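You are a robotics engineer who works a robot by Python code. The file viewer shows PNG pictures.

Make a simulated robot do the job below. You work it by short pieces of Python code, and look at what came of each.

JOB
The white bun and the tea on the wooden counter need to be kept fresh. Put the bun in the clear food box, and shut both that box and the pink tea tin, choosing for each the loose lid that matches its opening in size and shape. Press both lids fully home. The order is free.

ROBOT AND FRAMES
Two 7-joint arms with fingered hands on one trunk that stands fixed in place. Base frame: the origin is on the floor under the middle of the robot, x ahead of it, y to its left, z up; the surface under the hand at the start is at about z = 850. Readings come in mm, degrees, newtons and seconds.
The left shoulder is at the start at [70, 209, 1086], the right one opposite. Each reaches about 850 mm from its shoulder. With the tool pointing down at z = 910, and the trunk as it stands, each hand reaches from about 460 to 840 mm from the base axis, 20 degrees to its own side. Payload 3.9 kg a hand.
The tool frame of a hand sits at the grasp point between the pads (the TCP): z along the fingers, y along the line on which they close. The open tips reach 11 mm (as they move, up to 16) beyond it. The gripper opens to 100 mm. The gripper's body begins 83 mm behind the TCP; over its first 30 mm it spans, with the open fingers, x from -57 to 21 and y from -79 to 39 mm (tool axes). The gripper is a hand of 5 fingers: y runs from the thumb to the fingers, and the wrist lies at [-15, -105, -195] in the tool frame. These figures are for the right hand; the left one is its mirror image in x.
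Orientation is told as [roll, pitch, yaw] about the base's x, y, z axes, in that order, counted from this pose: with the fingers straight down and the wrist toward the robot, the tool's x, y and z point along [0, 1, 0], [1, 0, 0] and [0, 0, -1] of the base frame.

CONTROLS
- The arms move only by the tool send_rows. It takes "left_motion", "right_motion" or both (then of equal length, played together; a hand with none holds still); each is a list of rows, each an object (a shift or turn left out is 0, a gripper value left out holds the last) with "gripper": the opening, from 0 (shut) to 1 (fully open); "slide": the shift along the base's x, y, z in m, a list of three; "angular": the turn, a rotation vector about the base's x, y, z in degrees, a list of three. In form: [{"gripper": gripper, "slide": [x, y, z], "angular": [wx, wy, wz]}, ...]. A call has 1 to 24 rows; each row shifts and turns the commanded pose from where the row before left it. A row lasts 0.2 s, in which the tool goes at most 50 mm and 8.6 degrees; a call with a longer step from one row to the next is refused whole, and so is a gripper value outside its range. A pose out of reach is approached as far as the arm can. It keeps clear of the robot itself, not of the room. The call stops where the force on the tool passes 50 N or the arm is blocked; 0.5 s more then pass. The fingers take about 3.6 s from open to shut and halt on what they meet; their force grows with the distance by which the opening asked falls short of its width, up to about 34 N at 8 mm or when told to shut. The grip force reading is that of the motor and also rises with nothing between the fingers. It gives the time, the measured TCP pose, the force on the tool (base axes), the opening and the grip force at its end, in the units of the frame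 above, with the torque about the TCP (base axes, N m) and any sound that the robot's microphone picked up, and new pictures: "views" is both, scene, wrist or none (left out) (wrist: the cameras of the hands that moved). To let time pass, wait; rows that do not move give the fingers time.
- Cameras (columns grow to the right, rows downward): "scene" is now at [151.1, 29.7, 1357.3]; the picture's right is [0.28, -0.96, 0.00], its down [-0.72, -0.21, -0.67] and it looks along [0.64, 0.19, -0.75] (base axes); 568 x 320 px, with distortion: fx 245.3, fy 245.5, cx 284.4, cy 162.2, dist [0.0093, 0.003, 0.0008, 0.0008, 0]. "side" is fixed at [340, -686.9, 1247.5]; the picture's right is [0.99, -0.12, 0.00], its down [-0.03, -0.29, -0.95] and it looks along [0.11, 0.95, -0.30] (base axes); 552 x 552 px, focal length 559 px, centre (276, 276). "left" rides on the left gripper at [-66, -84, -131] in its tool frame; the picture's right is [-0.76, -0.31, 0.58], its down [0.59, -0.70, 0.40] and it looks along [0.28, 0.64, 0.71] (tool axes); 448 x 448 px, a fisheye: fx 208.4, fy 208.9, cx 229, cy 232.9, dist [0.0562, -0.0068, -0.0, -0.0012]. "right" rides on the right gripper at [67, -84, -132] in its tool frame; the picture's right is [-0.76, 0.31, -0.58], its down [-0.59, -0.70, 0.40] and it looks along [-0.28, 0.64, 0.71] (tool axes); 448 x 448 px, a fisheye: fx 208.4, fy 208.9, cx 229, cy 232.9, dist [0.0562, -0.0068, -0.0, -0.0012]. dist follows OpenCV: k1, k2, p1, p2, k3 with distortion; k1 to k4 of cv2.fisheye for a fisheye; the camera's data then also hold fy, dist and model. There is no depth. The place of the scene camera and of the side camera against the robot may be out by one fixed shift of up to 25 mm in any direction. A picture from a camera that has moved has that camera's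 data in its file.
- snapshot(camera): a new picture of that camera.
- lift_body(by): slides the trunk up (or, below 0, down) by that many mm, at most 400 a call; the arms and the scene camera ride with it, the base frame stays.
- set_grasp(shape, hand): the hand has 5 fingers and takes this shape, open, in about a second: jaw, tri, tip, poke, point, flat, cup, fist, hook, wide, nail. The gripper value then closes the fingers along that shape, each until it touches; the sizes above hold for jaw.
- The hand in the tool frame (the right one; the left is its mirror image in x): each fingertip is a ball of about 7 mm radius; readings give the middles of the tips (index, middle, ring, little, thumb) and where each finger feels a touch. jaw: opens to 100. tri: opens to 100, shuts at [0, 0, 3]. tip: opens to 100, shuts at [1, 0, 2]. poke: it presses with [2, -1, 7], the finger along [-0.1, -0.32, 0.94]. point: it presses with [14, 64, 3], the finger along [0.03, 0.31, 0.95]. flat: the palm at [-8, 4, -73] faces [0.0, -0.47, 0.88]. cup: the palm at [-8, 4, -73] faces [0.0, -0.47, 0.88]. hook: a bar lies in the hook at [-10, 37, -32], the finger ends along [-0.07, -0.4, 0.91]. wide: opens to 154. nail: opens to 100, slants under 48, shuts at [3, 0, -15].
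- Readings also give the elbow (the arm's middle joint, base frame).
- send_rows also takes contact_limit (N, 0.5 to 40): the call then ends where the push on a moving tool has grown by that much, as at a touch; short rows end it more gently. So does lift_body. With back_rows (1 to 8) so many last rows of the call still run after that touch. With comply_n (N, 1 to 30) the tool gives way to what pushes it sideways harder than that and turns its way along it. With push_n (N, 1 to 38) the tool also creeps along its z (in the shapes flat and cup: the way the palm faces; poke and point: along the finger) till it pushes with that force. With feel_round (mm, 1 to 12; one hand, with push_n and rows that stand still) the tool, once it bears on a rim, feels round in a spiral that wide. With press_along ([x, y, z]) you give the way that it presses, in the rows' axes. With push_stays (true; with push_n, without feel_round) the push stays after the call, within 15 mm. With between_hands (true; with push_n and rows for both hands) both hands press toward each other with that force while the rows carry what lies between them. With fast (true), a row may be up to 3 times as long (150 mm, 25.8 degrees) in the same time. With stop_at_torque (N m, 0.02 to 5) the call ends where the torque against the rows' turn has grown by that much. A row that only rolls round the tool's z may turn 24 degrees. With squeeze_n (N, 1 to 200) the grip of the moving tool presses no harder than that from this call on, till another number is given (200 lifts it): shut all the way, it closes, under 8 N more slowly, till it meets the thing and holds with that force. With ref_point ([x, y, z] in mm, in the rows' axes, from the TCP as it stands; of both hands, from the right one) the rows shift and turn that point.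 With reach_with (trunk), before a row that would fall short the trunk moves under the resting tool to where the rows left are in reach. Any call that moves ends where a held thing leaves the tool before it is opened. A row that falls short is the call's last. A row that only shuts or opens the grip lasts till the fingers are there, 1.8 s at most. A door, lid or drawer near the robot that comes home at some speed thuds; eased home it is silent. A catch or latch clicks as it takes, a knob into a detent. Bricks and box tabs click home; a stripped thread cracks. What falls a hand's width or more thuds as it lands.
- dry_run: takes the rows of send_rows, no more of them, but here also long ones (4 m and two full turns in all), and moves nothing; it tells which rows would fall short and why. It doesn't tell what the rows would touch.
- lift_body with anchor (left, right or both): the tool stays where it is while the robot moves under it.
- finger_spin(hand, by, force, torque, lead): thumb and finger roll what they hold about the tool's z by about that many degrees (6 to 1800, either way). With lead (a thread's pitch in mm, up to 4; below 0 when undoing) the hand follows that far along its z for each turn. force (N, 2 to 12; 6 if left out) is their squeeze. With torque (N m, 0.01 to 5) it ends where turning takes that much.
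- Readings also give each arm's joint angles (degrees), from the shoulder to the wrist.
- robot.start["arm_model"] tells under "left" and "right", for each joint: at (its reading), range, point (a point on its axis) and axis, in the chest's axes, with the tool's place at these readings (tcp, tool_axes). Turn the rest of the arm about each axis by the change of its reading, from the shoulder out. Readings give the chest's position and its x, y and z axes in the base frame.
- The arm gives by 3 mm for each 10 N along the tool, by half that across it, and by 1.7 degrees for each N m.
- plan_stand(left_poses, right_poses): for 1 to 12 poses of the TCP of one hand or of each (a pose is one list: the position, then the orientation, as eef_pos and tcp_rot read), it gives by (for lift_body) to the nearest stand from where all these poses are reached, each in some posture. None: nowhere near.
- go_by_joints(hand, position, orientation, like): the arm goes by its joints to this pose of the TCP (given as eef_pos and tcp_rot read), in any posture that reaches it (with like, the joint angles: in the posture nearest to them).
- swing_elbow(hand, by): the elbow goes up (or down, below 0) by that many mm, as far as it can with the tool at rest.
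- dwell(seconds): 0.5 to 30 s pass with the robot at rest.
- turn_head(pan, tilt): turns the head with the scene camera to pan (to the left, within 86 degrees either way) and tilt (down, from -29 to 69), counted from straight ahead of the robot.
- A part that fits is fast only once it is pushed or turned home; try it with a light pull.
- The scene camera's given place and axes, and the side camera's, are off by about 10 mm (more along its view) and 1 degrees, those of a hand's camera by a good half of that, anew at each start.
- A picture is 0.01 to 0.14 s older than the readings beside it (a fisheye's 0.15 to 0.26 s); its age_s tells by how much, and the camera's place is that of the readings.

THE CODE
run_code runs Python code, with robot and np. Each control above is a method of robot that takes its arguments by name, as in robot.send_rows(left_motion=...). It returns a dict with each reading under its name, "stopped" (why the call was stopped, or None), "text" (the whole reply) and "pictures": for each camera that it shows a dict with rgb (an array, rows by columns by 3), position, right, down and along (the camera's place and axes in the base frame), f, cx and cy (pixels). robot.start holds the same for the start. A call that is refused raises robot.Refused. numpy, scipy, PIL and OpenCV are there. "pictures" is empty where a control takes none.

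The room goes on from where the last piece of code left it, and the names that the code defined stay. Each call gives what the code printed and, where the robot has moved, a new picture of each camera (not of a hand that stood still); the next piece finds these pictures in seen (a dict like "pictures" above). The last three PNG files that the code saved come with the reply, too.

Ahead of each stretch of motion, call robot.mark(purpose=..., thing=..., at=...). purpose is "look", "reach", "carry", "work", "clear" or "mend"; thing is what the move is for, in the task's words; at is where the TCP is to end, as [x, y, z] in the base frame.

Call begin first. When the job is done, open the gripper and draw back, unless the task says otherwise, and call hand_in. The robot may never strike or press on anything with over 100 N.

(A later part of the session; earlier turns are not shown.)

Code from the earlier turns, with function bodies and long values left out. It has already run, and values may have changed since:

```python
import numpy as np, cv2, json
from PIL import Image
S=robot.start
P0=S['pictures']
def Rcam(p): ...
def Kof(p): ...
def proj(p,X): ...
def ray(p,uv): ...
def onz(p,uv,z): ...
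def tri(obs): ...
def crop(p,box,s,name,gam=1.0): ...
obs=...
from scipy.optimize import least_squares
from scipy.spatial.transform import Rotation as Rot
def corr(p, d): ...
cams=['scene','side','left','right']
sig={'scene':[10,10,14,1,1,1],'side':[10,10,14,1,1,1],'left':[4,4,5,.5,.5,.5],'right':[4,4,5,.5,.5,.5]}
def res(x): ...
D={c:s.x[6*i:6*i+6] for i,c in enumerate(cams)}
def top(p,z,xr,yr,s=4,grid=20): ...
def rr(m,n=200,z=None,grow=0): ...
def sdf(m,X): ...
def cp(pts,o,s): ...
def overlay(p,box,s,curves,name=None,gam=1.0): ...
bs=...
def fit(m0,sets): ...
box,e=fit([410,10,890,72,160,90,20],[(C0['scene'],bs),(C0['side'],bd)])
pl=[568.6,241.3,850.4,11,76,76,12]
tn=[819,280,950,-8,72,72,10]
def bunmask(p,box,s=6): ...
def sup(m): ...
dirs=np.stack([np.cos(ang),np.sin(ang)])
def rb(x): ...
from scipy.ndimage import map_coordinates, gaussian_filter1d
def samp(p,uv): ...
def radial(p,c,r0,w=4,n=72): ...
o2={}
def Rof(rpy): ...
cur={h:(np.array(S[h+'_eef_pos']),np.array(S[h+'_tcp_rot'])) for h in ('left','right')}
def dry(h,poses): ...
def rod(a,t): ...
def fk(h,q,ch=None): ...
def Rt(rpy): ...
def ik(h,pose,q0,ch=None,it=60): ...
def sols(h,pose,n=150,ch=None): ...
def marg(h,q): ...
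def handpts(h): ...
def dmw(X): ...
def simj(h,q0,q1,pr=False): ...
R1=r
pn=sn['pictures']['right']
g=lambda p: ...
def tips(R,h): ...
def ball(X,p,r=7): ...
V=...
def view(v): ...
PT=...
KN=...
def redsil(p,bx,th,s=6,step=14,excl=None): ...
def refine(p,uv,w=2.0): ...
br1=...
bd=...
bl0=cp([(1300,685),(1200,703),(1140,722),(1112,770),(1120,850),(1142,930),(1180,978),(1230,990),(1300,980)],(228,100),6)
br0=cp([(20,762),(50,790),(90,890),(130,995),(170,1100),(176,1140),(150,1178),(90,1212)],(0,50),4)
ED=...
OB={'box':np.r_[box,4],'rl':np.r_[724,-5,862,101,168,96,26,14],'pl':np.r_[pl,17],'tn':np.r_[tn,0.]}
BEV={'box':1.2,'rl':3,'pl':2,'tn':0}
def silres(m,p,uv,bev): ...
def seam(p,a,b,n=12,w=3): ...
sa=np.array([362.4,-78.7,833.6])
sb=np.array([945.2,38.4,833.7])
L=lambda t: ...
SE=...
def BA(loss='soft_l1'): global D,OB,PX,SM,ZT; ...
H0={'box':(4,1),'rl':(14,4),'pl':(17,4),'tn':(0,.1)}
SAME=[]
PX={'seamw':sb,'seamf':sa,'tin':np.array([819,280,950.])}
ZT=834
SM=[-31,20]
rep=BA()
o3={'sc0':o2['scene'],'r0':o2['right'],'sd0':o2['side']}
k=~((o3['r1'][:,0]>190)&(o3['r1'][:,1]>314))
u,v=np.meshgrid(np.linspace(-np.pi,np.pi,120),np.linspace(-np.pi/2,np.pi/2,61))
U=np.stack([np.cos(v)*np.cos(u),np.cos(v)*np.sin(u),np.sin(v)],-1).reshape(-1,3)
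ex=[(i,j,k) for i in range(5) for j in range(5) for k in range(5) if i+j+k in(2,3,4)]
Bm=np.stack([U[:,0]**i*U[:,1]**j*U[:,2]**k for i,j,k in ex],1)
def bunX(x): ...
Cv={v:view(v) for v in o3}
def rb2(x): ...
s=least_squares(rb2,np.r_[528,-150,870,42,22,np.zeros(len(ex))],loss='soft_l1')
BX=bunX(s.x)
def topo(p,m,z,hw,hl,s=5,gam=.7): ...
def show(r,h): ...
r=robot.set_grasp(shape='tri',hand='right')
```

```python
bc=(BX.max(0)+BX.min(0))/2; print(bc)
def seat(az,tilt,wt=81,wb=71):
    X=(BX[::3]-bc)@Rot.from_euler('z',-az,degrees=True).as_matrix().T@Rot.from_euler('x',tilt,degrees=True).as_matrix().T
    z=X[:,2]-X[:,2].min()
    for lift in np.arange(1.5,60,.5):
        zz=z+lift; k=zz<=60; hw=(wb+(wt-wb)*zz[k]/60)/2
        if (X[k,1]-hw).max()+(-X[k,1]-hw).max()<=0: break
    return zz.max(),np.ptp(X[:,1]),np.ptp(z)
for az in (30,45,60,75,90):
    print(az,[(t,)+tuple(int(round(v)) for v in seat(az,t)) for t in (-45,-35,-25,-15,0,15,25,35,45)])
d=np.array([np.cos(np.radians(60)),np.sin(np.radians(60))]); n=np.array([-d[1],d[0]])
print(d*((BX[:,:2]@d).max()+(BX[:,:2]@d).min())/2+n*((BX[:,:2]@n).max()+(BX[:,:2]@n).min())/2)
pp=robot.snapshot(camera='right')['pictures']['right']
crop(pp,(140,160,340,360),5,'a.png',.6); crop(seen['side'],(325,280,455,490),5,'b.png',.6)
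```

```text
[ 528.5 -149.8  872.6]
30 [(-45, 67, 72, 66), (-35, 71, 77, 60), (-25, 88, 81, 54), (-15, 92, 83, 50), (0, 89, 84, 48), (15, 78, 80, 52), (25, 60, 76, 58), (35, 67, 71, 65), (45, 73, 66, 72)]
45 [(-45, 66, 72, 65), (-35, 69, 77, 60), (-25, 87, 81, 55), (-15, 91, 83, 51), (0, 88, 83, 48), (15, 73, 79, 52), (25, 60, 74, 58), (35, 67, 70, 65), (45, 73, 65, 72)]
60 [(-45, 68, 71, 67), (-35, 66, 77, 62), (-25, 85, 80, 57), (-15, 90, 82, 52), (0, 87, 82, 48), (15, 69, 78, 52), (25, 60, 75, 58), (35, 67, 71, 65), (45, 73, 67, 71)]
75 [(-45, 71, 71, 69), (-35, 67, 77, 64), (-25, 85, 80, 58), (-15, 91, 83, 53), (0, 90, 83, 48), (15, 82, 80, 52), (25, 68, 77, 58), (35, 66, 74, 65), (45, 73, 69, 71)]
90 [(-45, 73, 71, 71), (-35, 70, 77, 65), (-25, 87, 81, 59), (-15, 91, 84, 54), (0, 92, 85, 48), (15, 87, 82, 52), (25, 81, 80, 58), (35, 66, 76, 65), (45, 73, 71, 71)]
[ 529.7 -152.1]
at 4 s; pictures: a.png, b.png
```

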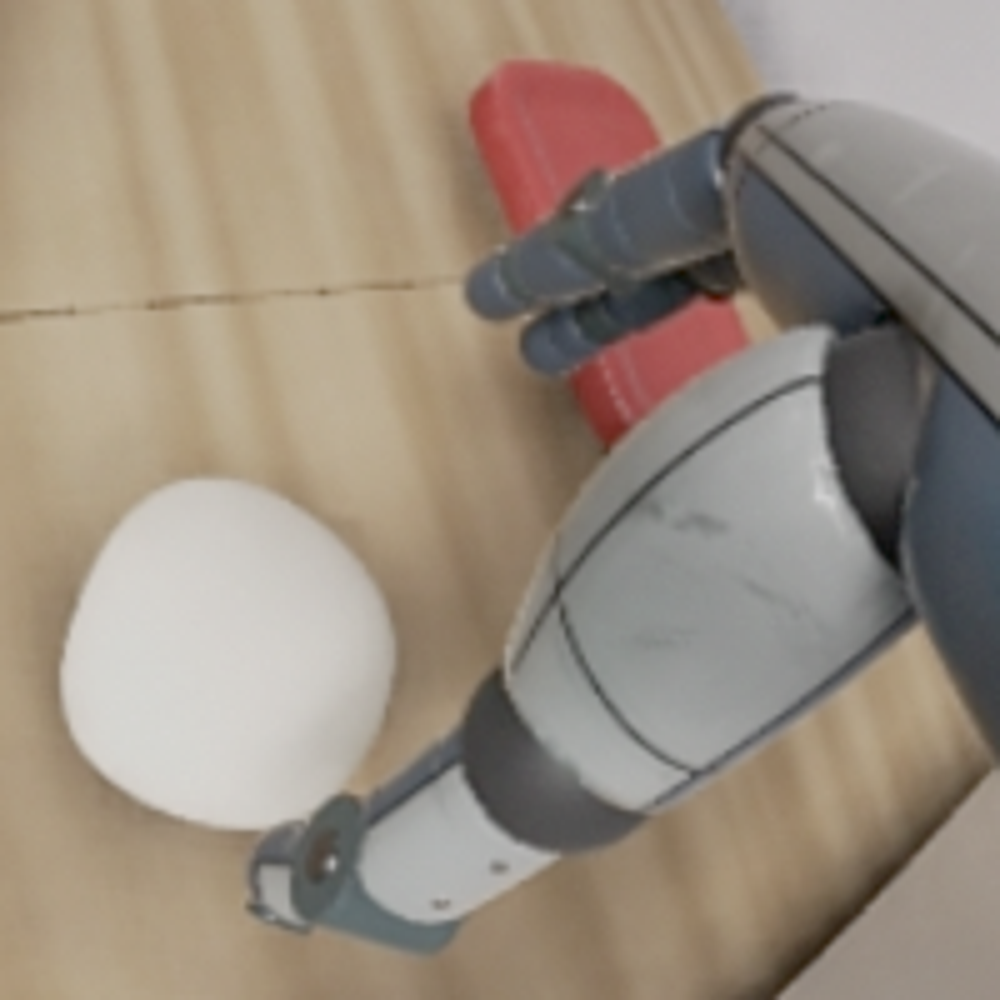

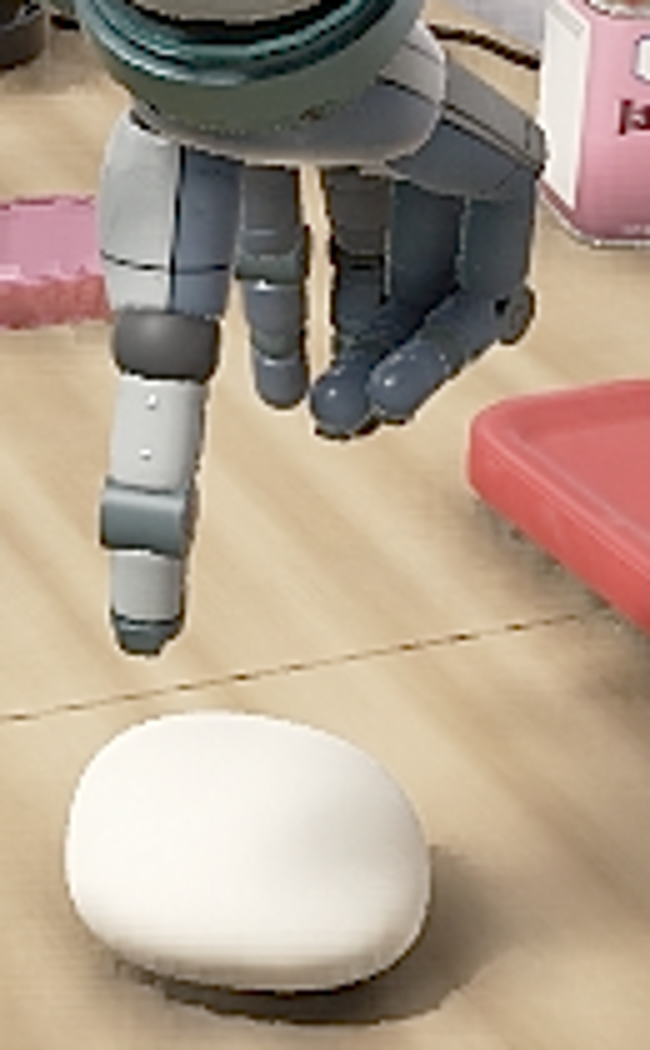

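```python
from scipy.interpolate import PchipInterpolator
from scipy.spatial.transform import Slerp
LAST=r
def pose_of(h,R=None):
    R=R or LAST; return np.array(R[h+'_eef_pos'],float),Rof(R[h+'_tcp_rot'])
def mkrows(h,way,step=40,astep=7,grip=None,ease=True,nmin=1,start=None):
    p0,r0=start or pose_of(h); P=[p0]+[np.array(w[:3],float) for w in way]; Rs=[r0]
    for w in way: Rs.append(Rof(w[3:6]) if len(w)>3 else Rs[-1])
    c=np.r_[0,np.cumsum([max(np.linalg.norm(P[i+1]-P[i])/step,np.degrees((Rs[i+1]*Rs[i].inv()).magnitude())/astep,1e-3) for i in range(len(way))])]
    f=PchipInterpolator(c,np.array(P)); sl=Slerp(c,Rot.concatenate(Rs))
    n=max(int(np.ceil(c[-1]+(1.2 if ease else 0))),nmin)
    while True:
        w=np.ones(n)
        if ease and n>2: w[0]=.5; w[-1]=.35
        if ease and n>5: w[-2]=.75
        t=np.r_[0,np.cumsum(w)]/w.sum()*c[-1]; t[-1]=c[-1]; X=f(t); Q=sl(t)
        dx=np.diff(X,axis=0); da=np.degrees((Q[1:]*Q[:-1].inv()).as_rotvec())
        if np.linalg.norm(dx,axis=1).max()<49 and np.linalg.norm(da,axis=1).max()<8.4: break
        n+=1
    rows=[dict(slide=[float(v) for v in dx[i]/1000],angular=[float(v) for v in da[i]]) for i in range(n)]
    if grip is not None:
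        for q in rows: q['gripper']=grip
    return rows
def send(h,rows,quiet=False,**k):
    global LAST
    LAST=robot.send_rows(**{h+'_motion':rows},**k)
    if not quiet: show(LAST,h)
    return LAST
def chk(h,rows):
    t=robot.dry_run(**{h+'_motion':rows})['text']; print(len(rows),t.split('\n')[0]); return 'would fall short' not in t
rows=mkrows('right',[[529.7,-152.1,912,-15,0,55],[529.7,-152.1,874,-15,0,55]],step=22)
if chk('right',rows):
    robot.mark(purpose='reach',thing='white bun',at=[530,-152,874])
    r=send('right',rows)
```

```text
6 every row is in reach
None t 6.0
right_eef_pos: [529.9, -153.0, 874.2]
right_tcp_rot: [-14.7, 0.0, 55.2]
right_contact_force: [-0.4, 0.4, 0.3]
right_ft_torque: [-0.01, 0.01, 0.02]
right_grip_width: 99.9
right_grip_force: 0.0
right_shape: tri
right_fingertips: [[8.3, 55.0, 0.1], [-8.4, 56.6, 3.9], [-24.7, -15.5, -40.5], [-34.0, -15.3, -48.3], [0.1, -58.2, 3.2]]
right_joint angles: [148.7, 33.0, 15.0, 118.5, -55.8, -9.3, -14.8]
right_elbow: [224.4, -358.4, 1283.2]
right joints allow a turn about the tool's z of: [30.0, -250.0]
chest position: [-1.1, -0.4, 1086.3]
at 6 s; pictures: scene, right, side
```

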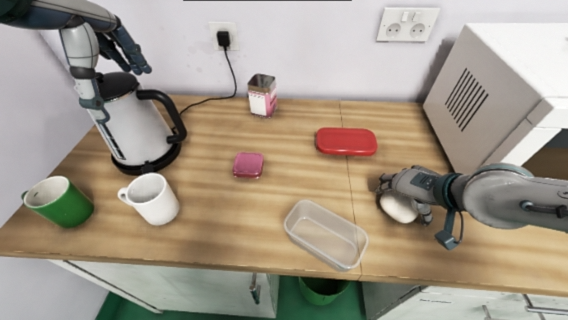

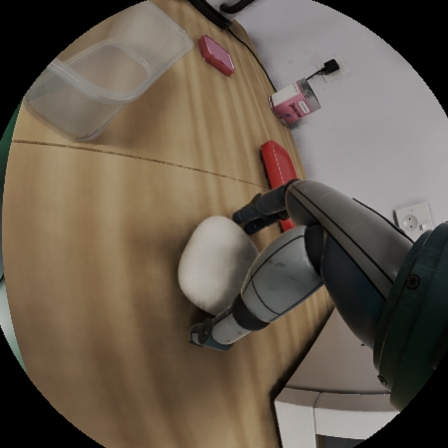

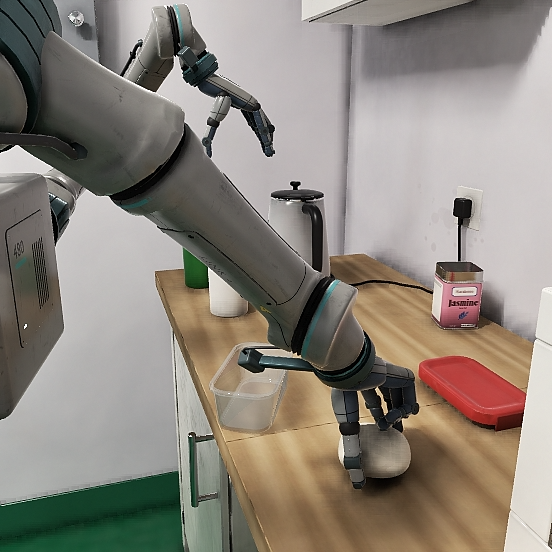

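```python
P2=dict(seen); V['r2']=('right',seen['right'])
overlay(view('r2'),(10,0,290,340),4,[rr(OB['box'][:7]),BX[::7]],'a.png',.6)
r=send('right',[dict(gripper=0.6)],squeeze_n=8)
```

```text
None t 7.3
right_eef_pos: [530.1, -153.0, 874.6]
right_tcp_rot: [-14.8, 0.1, 55.1]
right_contact_force: [0.0, 0.2, -0.6]
right_mean force: [-0.07, 0.1, -0.21]
right_ft_torque: [0.0, 0.0, -0.01]
right_grip_width: 56.2
right_grip_force: 5.0
right_shape: tri
right_fingertips: [[8.1, 30.3, 4.5], [-9.3, 37.5, 3.2], [-22.8, -18.0, -46.9], [-31.7, -18.4, -56.2], [-0.2, -34.7, 3.4]]
right_joint angles: [148.8, 33.1, 15.0, 118.5, -55.7, -9.3, -14.8]
right_elbow: [223.9, -358.1, 1282.5]
right joints allow a turn about the tool's z of: [30.0, -250.0]
chest position: [-1.1, -0.5, 1086.3]
at 7 s; pictures: scene, right, side, a.png
```

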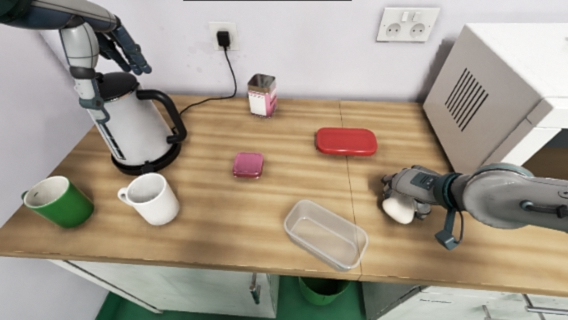

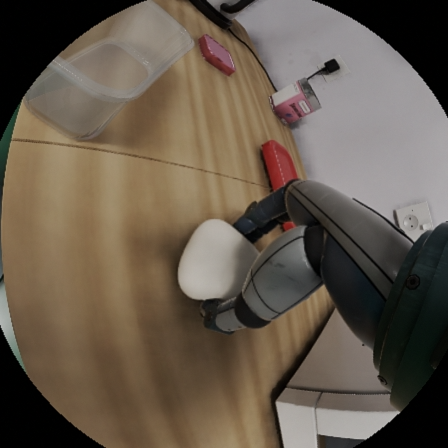

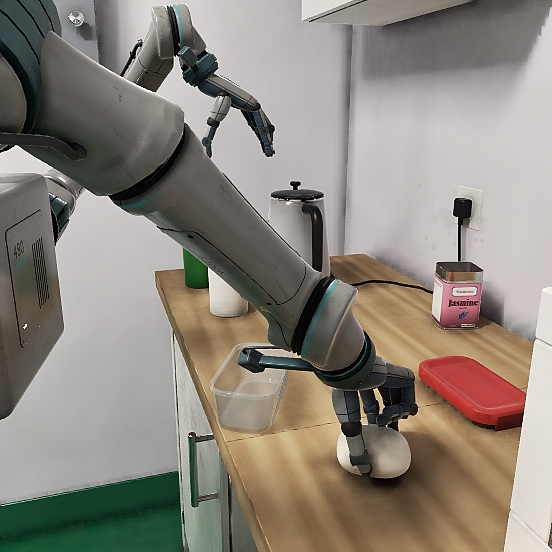

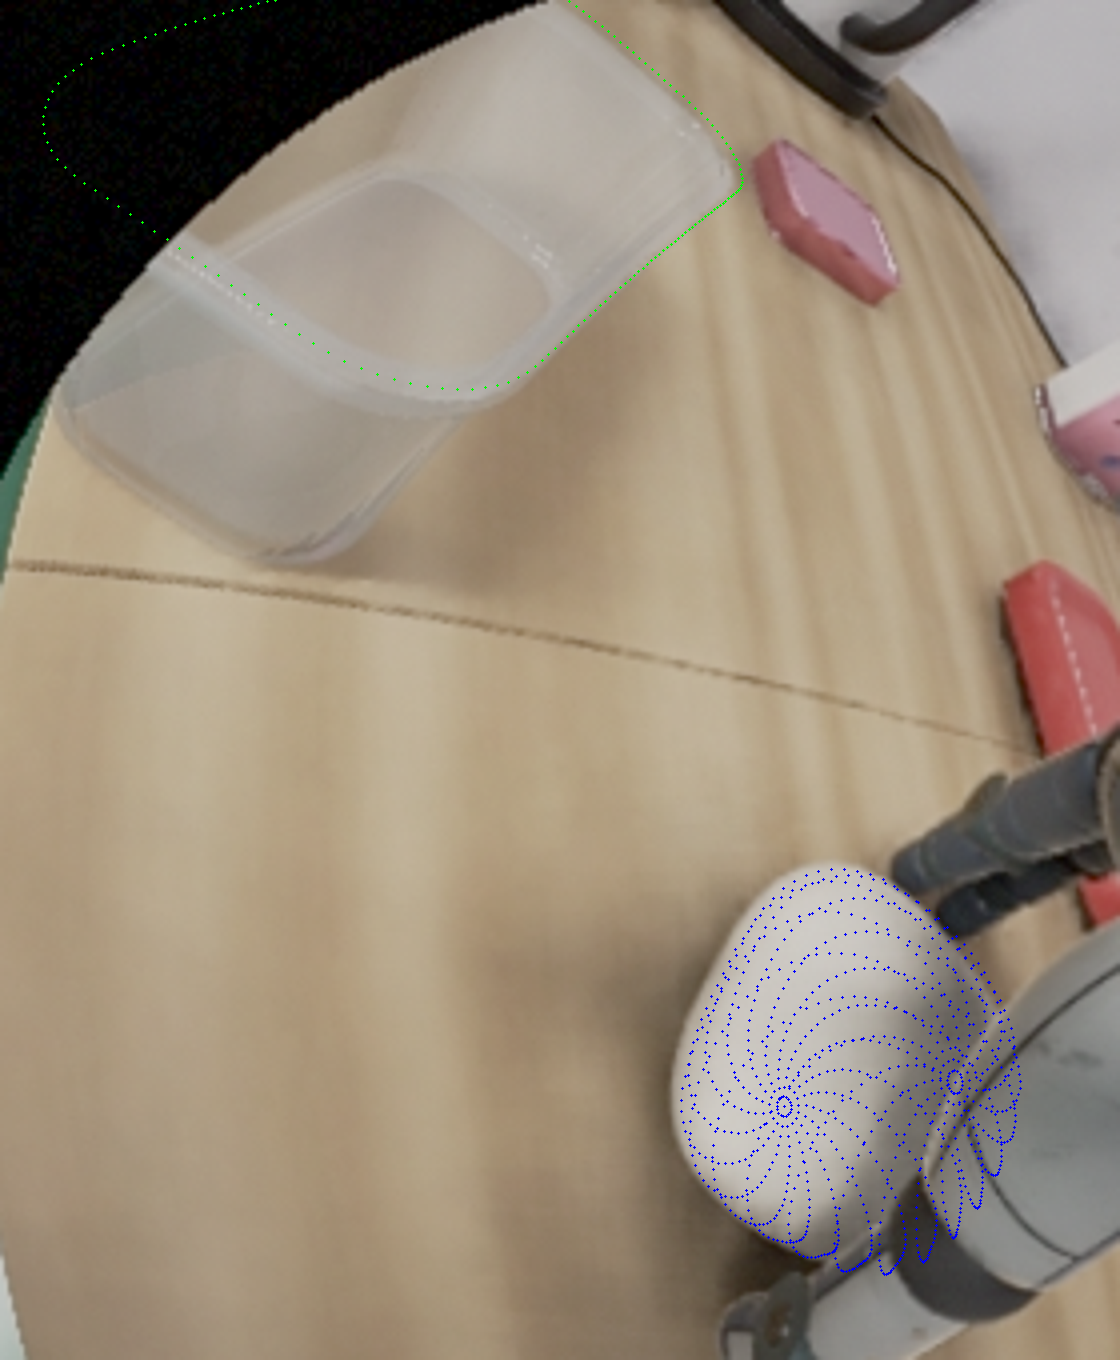

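```python
print(r['text'])
def crops(lst,name,gam=.7):
    ims=[overlay(p,b,s,[],None,gam) for p,b,s in lst]; H=max(i.shape[0] for i in ims)
    Image.fromarray(np.hstack([np.pad(i,((0,H-i.shape[0]),(0,0),(0,0))) for i in ims])).save(name)
crops([(seen['right'],(160,190,300,350),5),(seen['side'],(325,380,435,495),7),(seen['scene'],(370,160,450,240),6)],'a.png')
```

```text
time: 7.3
left_eef_pos: [405.5, 317.7, 1174.6]
left_tcp_rot: [0.0, 0.1, 10.8]
left_contact_force: [0.9, 0.0, 0.2]
left_mean force: [-0.14, 0.06, -0.1]
left_ft_torque: [-0.01, 0.02, 0.01]
left_grip_width: 99.6
left_grip_force: 0.0
left_shape: jaw
left_fingertips: [[-6.5, 55.1, 0.2], [11.6, 57.2, 4.2], [27.6, 58.2, 0.2], [42.3, 53.9, -20.8], [-0.5, -58.3, 2.8]]
left_joint angles: [146.1, 80.7, 84.4, 117.0, -37.7, -132.2, 92.9]
left_elbow: [113.3, 489.5, 1148.2]
right_eef_pos: [530.1, -153.0, 874.6]
right_tcp_rot: [-14.8, 0.1, 55.1]
right_contact_force: [0.0, 0.2, -0.6]
right_mean force: [-0.07, 0.1, -0.21]
right_ft_torque: [0.0, 0.0, -0.01]
right_grip_width: 56.2
right_grip_force: 5.0
right_shape: tri
right_fingertips: [[8.1, 30.3, 4.5], [-9.3, 37.5, 3.2], [-22.8, -18.0, -46.9], [-31.7, -18.4, -56.2], [-0.2, -34.7, 3.4]]
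right_joint angles: [148.8, 33.1, 15.0, 118.5, -55.7, -9.3, -14.8]
right_elbow: [223.9, -358.1, 1282.5]
right joints allow a turn about the tool's z of: [30.0, -250.0]
trunk travel left (down, up): [-728.0, 112.0]
chest position: [-1.1, -0.5, 1086.3]
chest axes: [[1.0, 0.0, 0.0], [0.0, 1.0, 0.0], [0.0, 0.0, 1.0]]
head pan, tilt: [16.4, 48.3]
at 7 s; pictures: a.png
```

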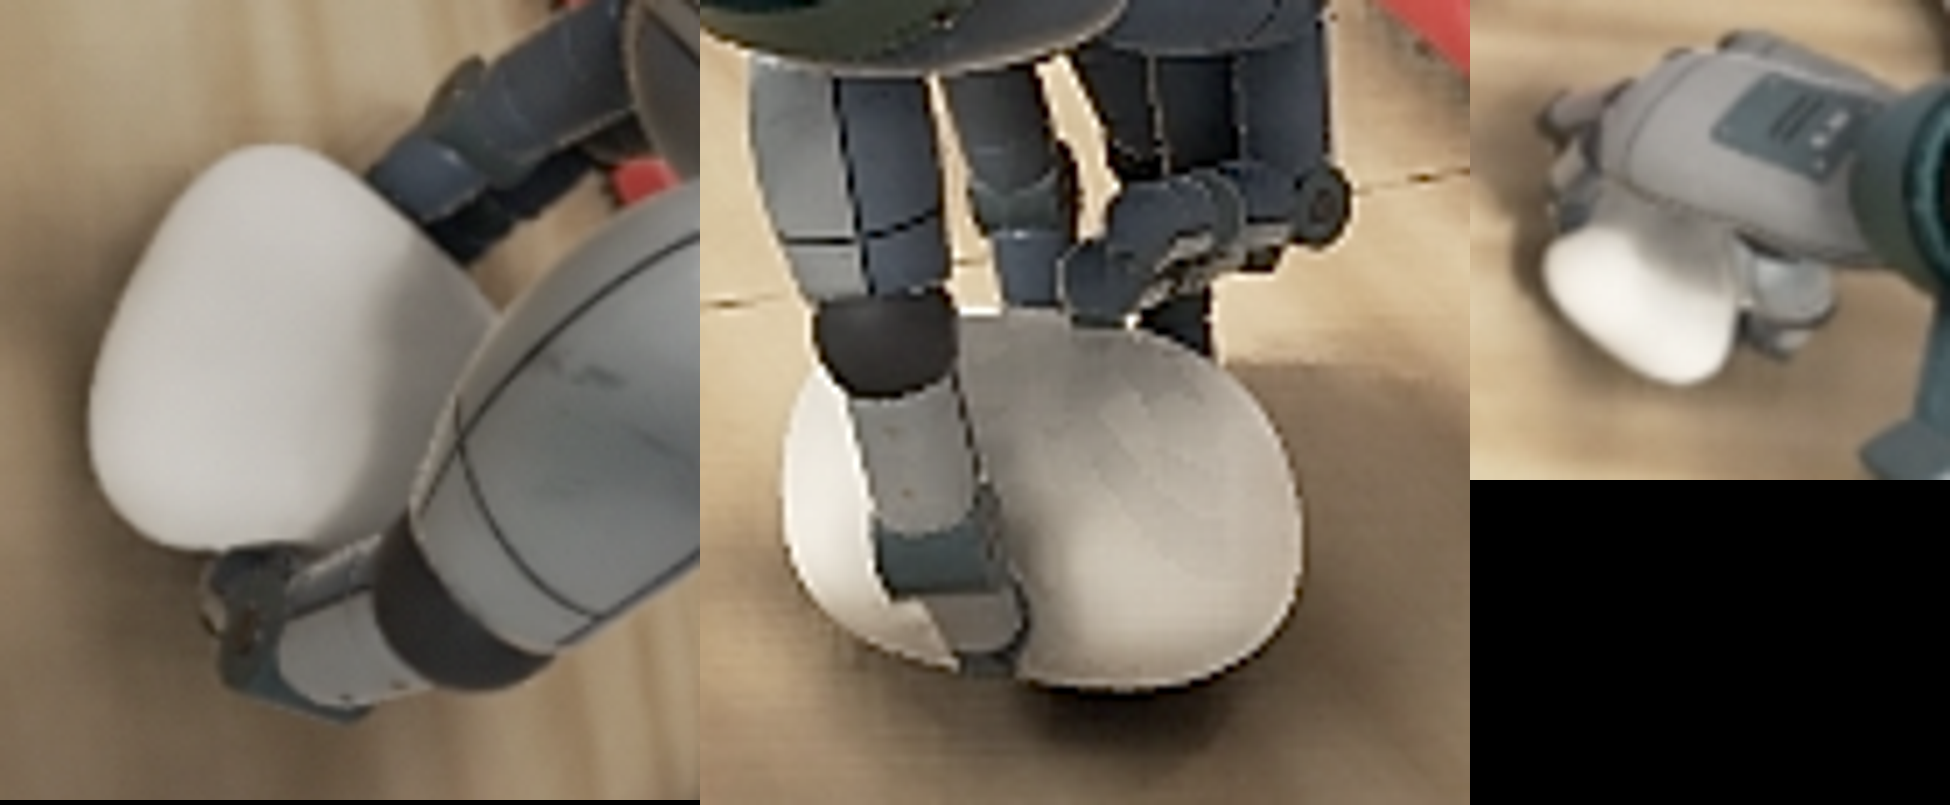

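```python
rows=mkrows('right',[[527,-149,912,-13,0,56],[485,-95,958,-8,0,62],[403.7,6.1,950,-2,0,70.8]],step=26)
if chk('right',rows):
    robot.mark(purpose='carry',thing='white bun',at=[404,6,879])
    r=send('right',rows)
```

```text
11 every row is in reach
None t 10.1
right_eef_pos: [401.8, 6.4, 949.1]
right_tcp_rot: [-2.4, 0.1, 70.6]
right_contact_force: [-0.1, 0.2, -0.3]
right_ft_torque: [0.01, -0.01, 0.0]
right_grip_width: 47.2
right_grip_force: 0.5
right_shape: tri
right_fingertips: [[9.2, 26.6, 4.0], [-8.6, 33.8, 4.4], [-23.7, -18.2, -43.7], [-32.4, -16.2, -50.7], [-0.1, -35.5, 2.9]]
right_joint angles: [151.4, 32.6, 40.0, 128.0, -34.7, -26.7, -10.5]
right_elbow: [209.5, -347.7, 1300.5]
right joints allow a turn about the tool's z of: [20.0, -260.0]
chest position: [-1.1, -0.3, 1086.0]
at 10 s; pictures: scene, right, side
```

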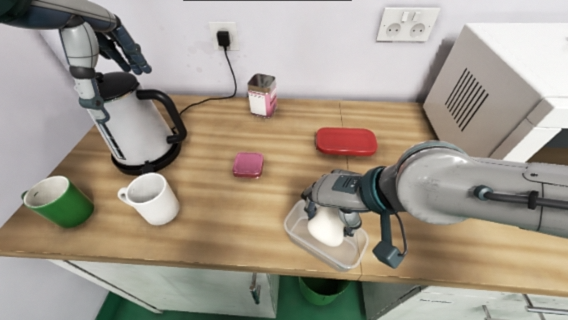

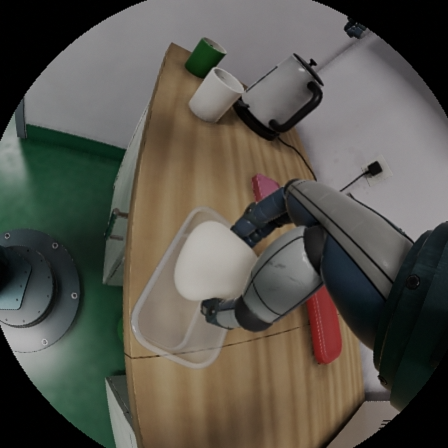

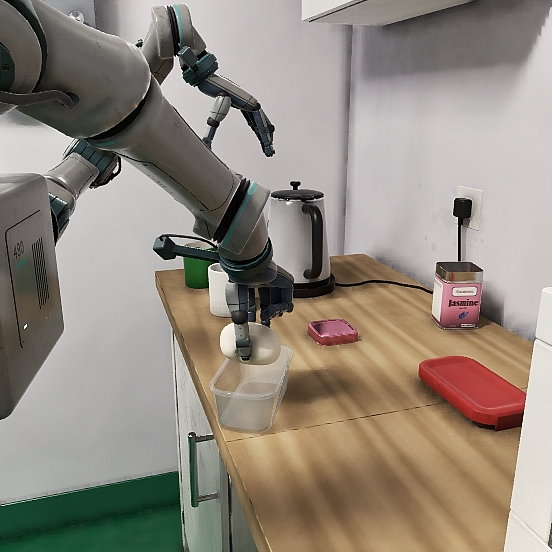

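```python
V['r3']=('right',seen['right']); R3=r
pg=np.array([530.1,-153,874.6]); Rg=Rt([-14.8,.1,55.1])
Bn=(BX-pg)@Rg@Rt(r['right_tcp_rot']).T+np.array(r['right_eef_pos'])
def cam(c,p=None): return corr(p or seen[c],D[c])
def hull(p,X):
    uv=proj(p,X).astype(np.float32); return X[cv2.convexHull(uv,returnPoints=False)[:,0]]
def multi(lst,cvf,name,gam=.7):
    ims=[overlay(cam(c),b,s,cvf(cam(c)),None,gam) for c,b,s in lst]; H=max(i.shape[0] for i in ims)
    Image.fromarray(np.hstack([np.pad(i,((0,H-i.shape[0]),(0,0),(0,0))) for i in ims])).save(name)
multi([('right',(120,190,280,380),5),('side',(195,300,315,440),7)],lambda p:[rr(OB['box'][:7]),hull(p,Bn)],'a.png')
```

```text
at 10 s; pictures: a.png
```

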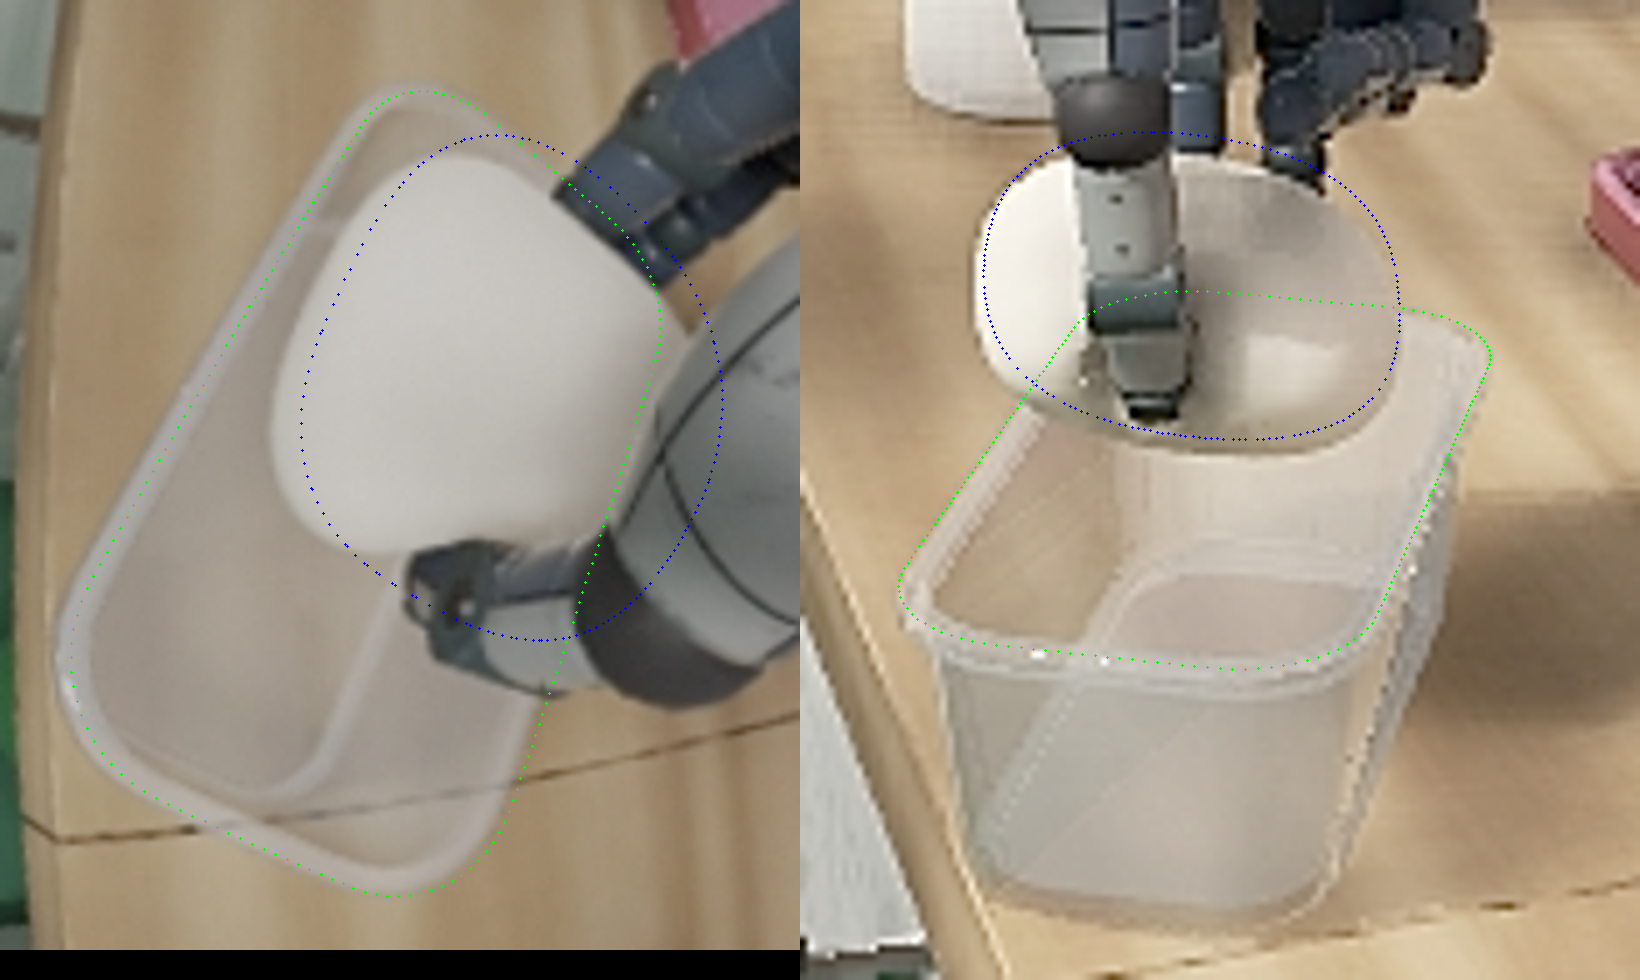

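```python
rows=mkrows('right',[[403.7,6,915,1,0,70.8],[403.7,6,900,-2,0,70.8],[403.5,6,877,-11,0,70.8]],step=8,astep=3,ease=False)
if chk('right',rows):
    r=send('right',rows,contact_limit=9)
    multi([('right',(90,130,320,400),4),('side',(195,320,315,450),7)],lambda p:[rr(OB['box'][:7])],'a.png')
```

```text
10 every row is in reach
None t 13.5
right_eef_pos: [404.9, 6.2, 878.7]
right_tcp_rot: [-10.9, -0.3, 70.8]
right_contact_force: [-0.4, 0.0, 0.9]
right_ft_torque: [-0.02, 0.02, -0.02]
right_grip_width: 47.1
right_grip_force: 0.2
right_shape: tri
right_fingertips: [[8.9, 25.4, 4.2], [-8.6, 33.8, 4.4], [-23.7, -18.2, -43.7], [-32.4, -16.2, -50.7], [-0.1, -35.5, 2.9]]
right_joint angles: [154.5, 12.4, 28.7, 133.2, -46.3, 3.1, -13.1]
right_elbow: [215.2, -260.0, 1331.7]
right joints allow a turn about the tool's z of: [30.0, -270.0]
chest position: [-1.3, -0.3, 1086.0]
at 13 s; pictures: scene, right, side, a.png
```

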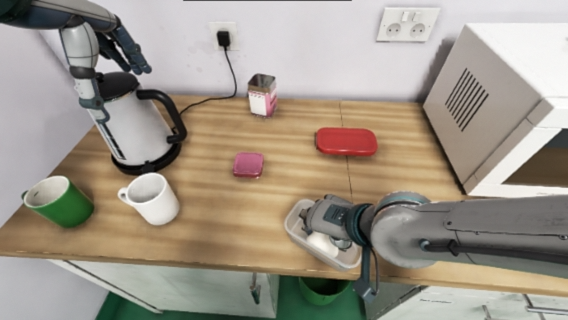

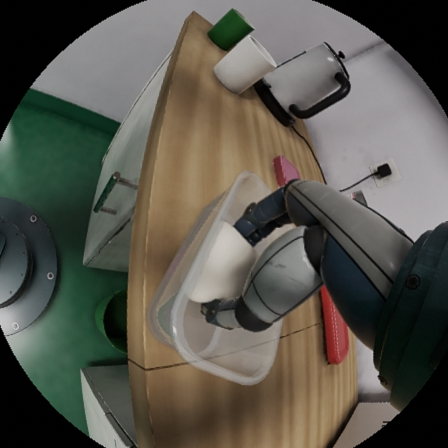

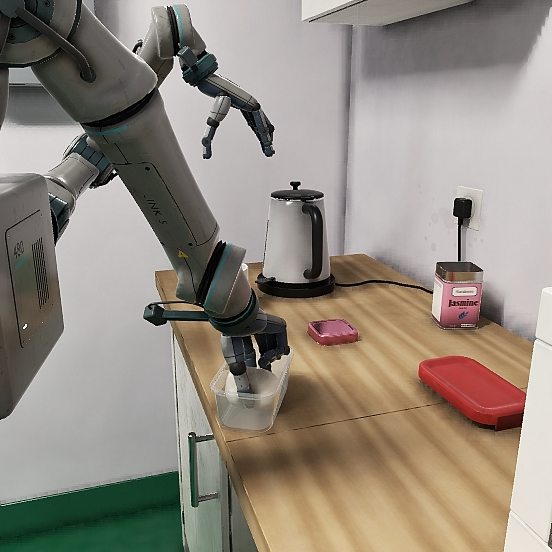

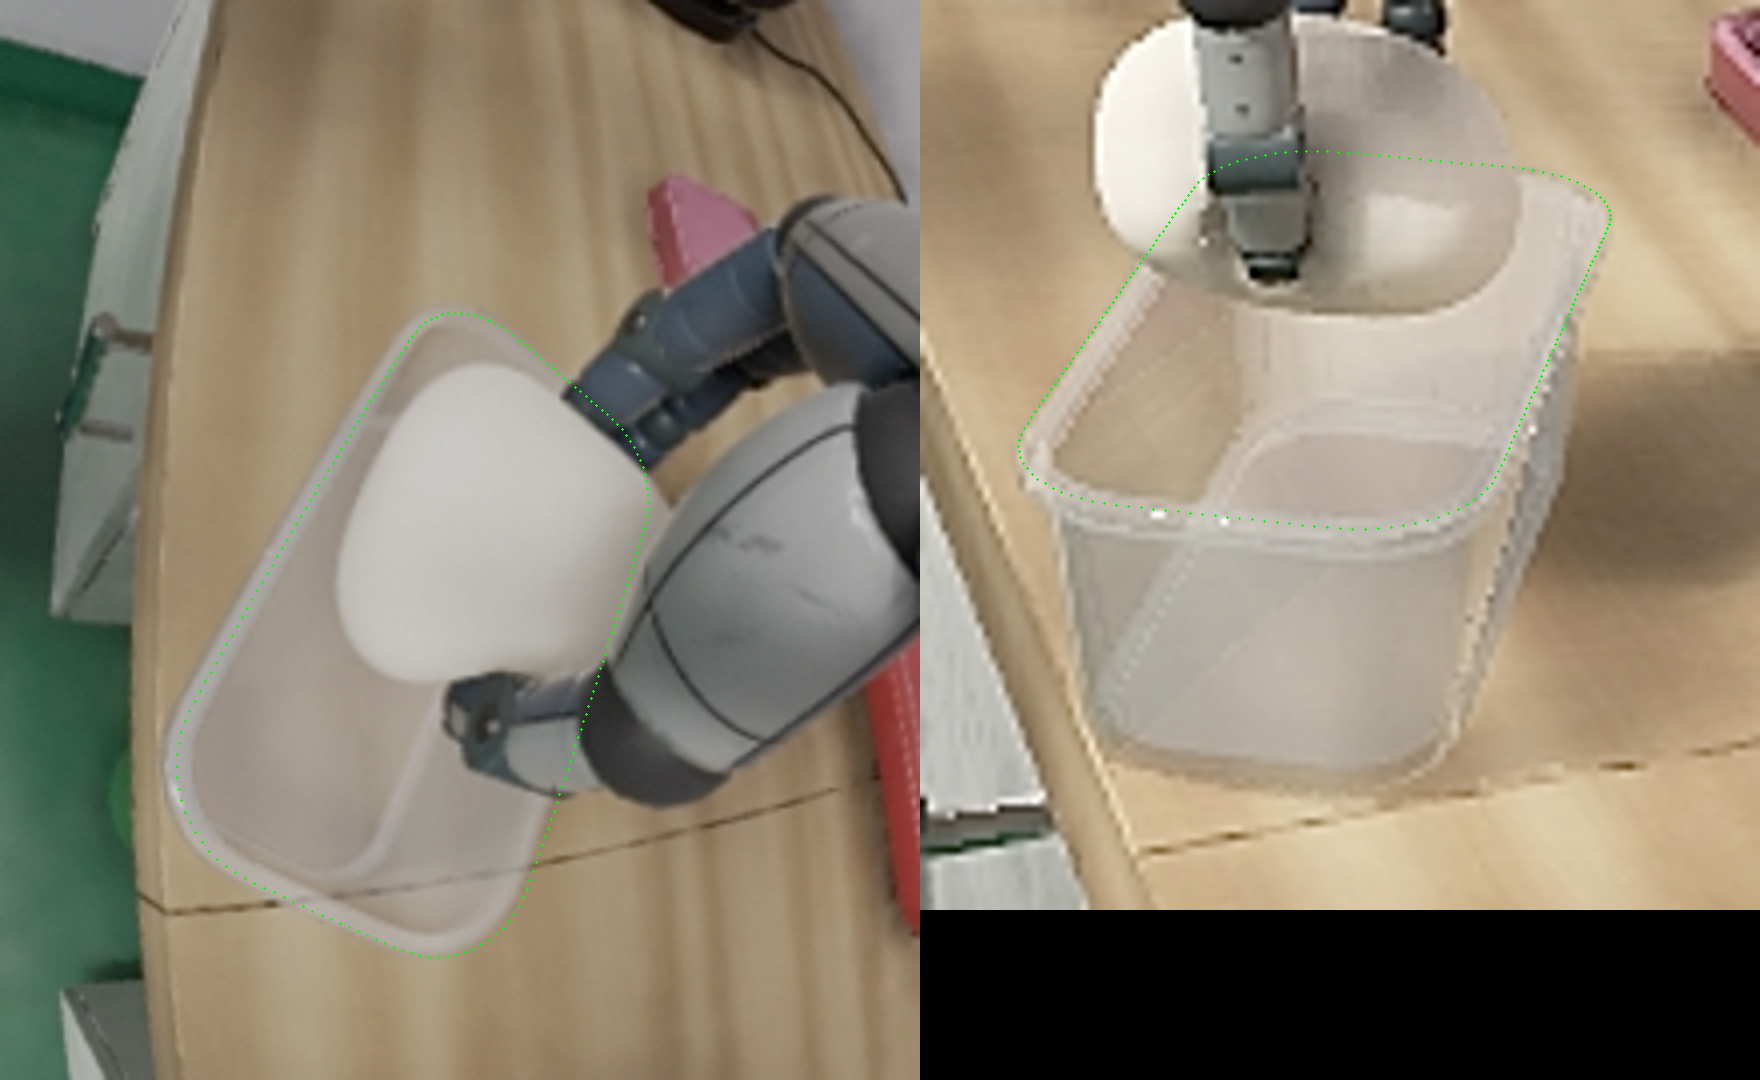

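```python
V['r4']=('right',seen['right'])
multi([('right',(110,150,320,400),4),('side',(195,320,315,450),8)],lambda p:[rr(OB['box'][:7])],'a.png')
```

```text
at 13 s; pictures: a.png
```

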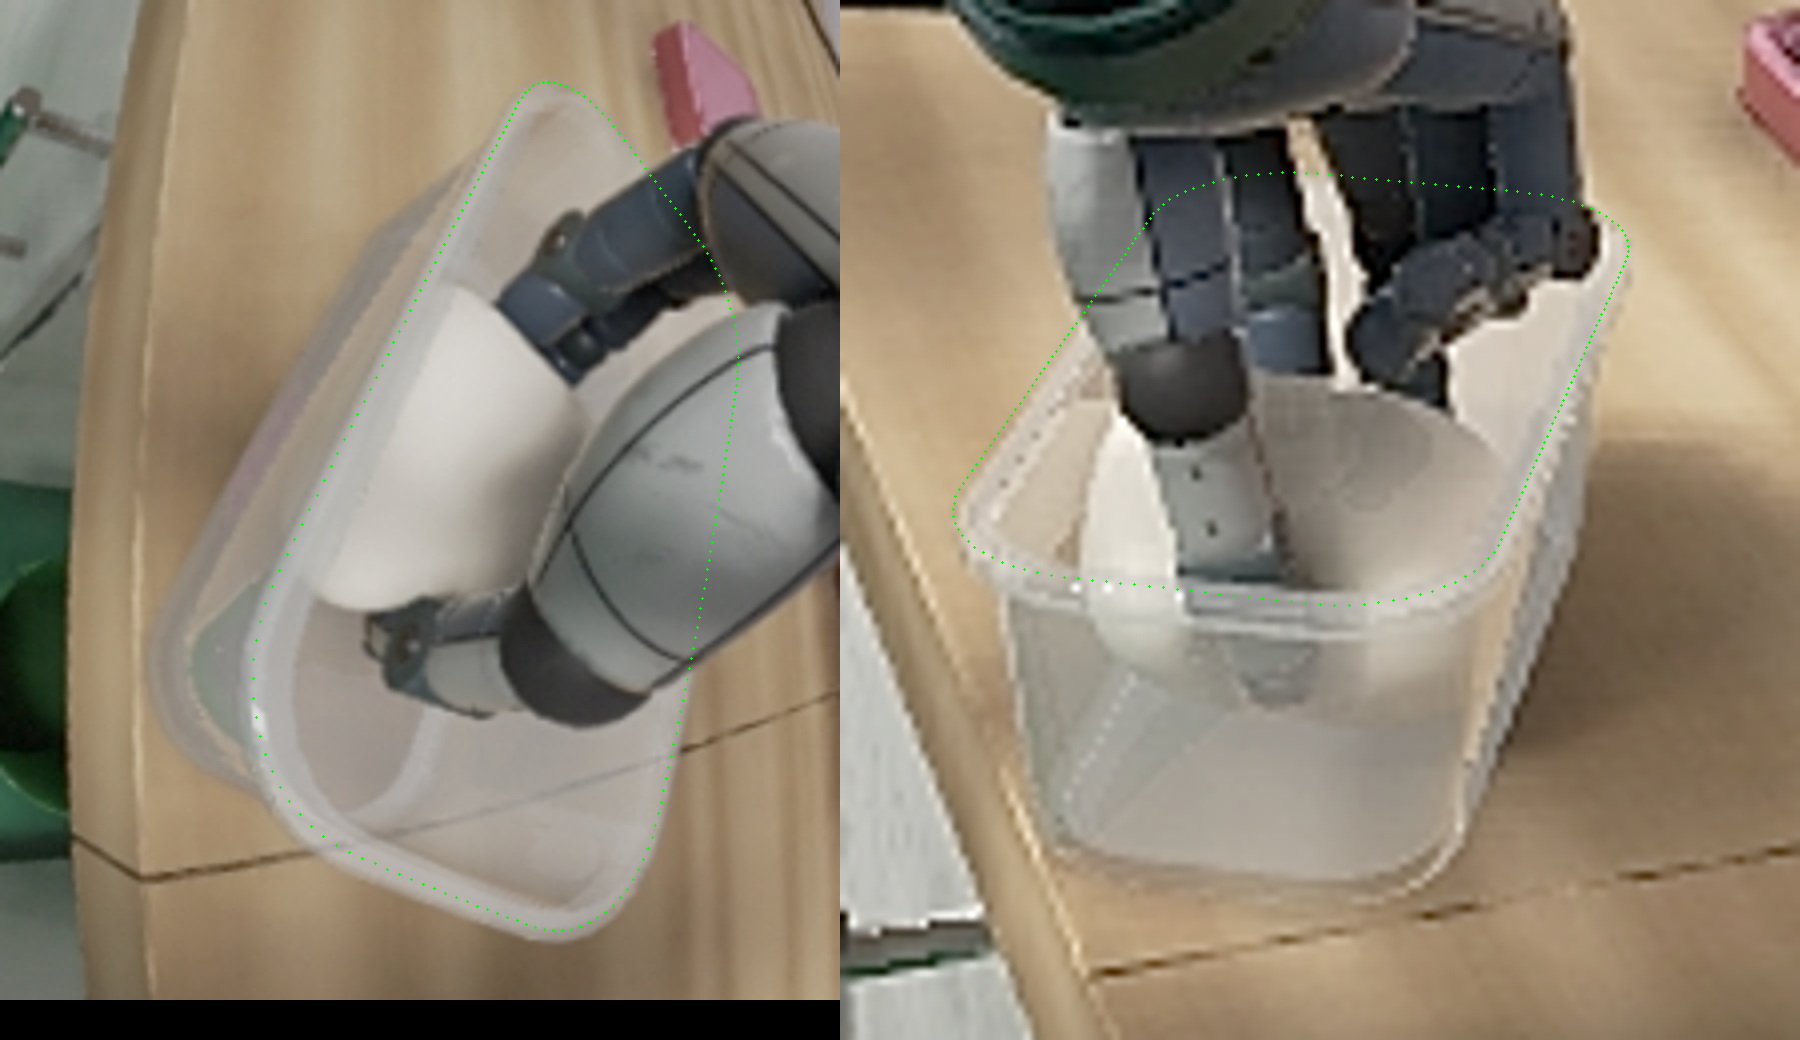

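```python
rows=mkrows('right',[[404.5,6.2,925,-9,0,70.8],[450,5,975,-4,0,60],[690,-10,950,0,0,10.9]],step=36,astep=6)
print(chk('right',rows))
cur['right']=(np.array(LAST['right_eef_pos']),np.array(LAST['right_tcp_rot']))
dry('right',[[404.5,6.2,925,-9,0,70.8],[450,5,975,-4,0,60],[690,-10,950,0,0,10.9],[717,-8,868,0,0,10.9],[700,-8,940,0,0,10.9],[404,8,950,0,0,-19.2],[404,8,905,0,0,-19.2]])
robot.mark(purpose='clear',thing='white bun',at=[420,6,960])
r=send('right',[dict(gripper=0.95)])
```

```text
13 every row is in reach
True
every row is in reach
right fingertips at the last pose, as now bent (base frame): [[431.0, 8.0, 900.0], [432.0, -12.0, 900.0], [379.0, -9.0, 947.0], [378.0, -19.0, 955.0], [371.0, 19.0, 901.0]]
None t 14.4
right_eef_pos: [404.8, 6.0, 878.2]
right_tcp_rot: [-10.9, -0.2, 70.8]
right_contact_force: [0.9, 0.0, -0.4]
right_mean force: [0.24, 0.17, 0.47]
right_ft_torque: [0.01, -0.01, 0.0]
right_grip_width: 94.8
right_grip_force: 0.0
right_shape: tri
right_fingertips: [[8.2, 54.3, 1.0], [-9.1, 55.0, 2.7], [-24.5, -17.1, -41.0], [-33.6, -15.7, -48.7], [-0.6, -55.9, 2.9]]
right_joint angles: [154.5, 12.3, 28.7, 133.2, -46.3, 3.2, -13.2]
right_elbow: [218.0, -256.2, 1332.8]
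right joints allow a turn about the tool's z of: [30.0, -270.0]
chest position: [-1.1, -0.4, 1086.0]
at 14 s; pictures: scene, right, side
```

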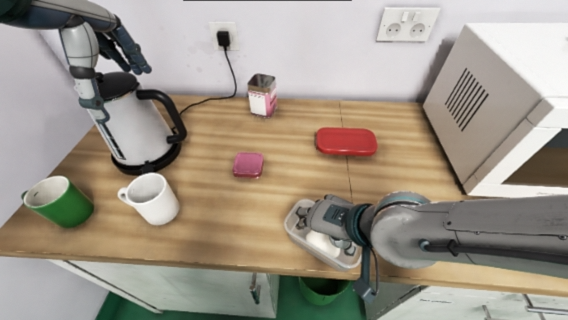

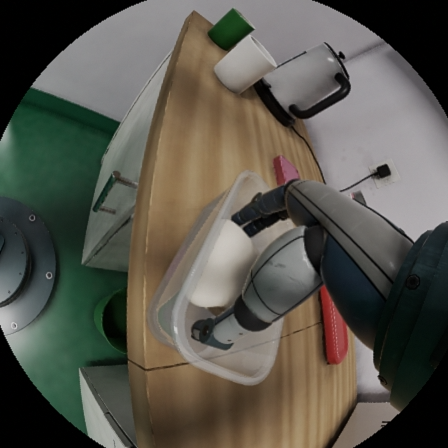

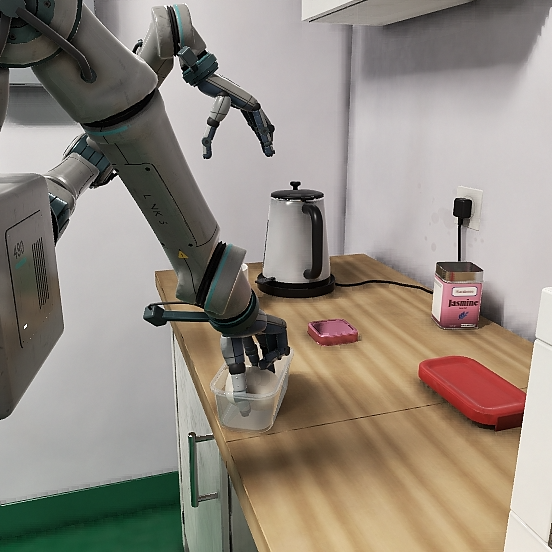

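```python
r=send('right',mkrows('right',[[405,6.2,940,-9,0,70.8]],step=22),quiet=True); print(r['stopped'],r['right_eef_pos'],r['right_contact_force'])
if not r['stopped']:
    robot.mark(purpose='reach',thing='red lid of the food box',at=[716,-6,868])
    rows=mkrows('right',[[480,4,968,-5,0,55],[705,-8,945,0,0,10.9]],step=38,astep=7)
    if chk('right',rows):
        r=send('right',rows,quiet=True)
        LAST=r=robot.set_grasp(shape='wide',hand='right'); show(r,'right')
```

```text
None [405.0, 6.7, 939.5] [0.9, 1.4, 0.1]
10 every row is in reach
None t 19.1
right_eef_pos: [704.8, -8.0, 947.6]
right_tcp_rot: [0.3, -0.1, 11.2]
right_contact_force: [-0.7, -0.4, 0.4]
right_ft_torque: [0.0, -0.03, -0.01]
right_grip_width: 152.2
right_grip_force: 0.1
right_shape: wide
right_fingertips: [[5.9, 81.5, -20.6], [-11.1, 81.8, -13.3], [-28.2, 75.1, -13.4], [-46.4, 69.6, -33.2], [-2.0, -84.9, -12.5]]
right_joint angles: [129.3, -6.3, 21.2, 63.5, -18.0, -36.5, 31.3]
right_elbow: [309.2, -164.6, 1243.4]
chest position: [0.0, -0.4, 1085.8]
at 19 s; pictures: scene, right, side
```

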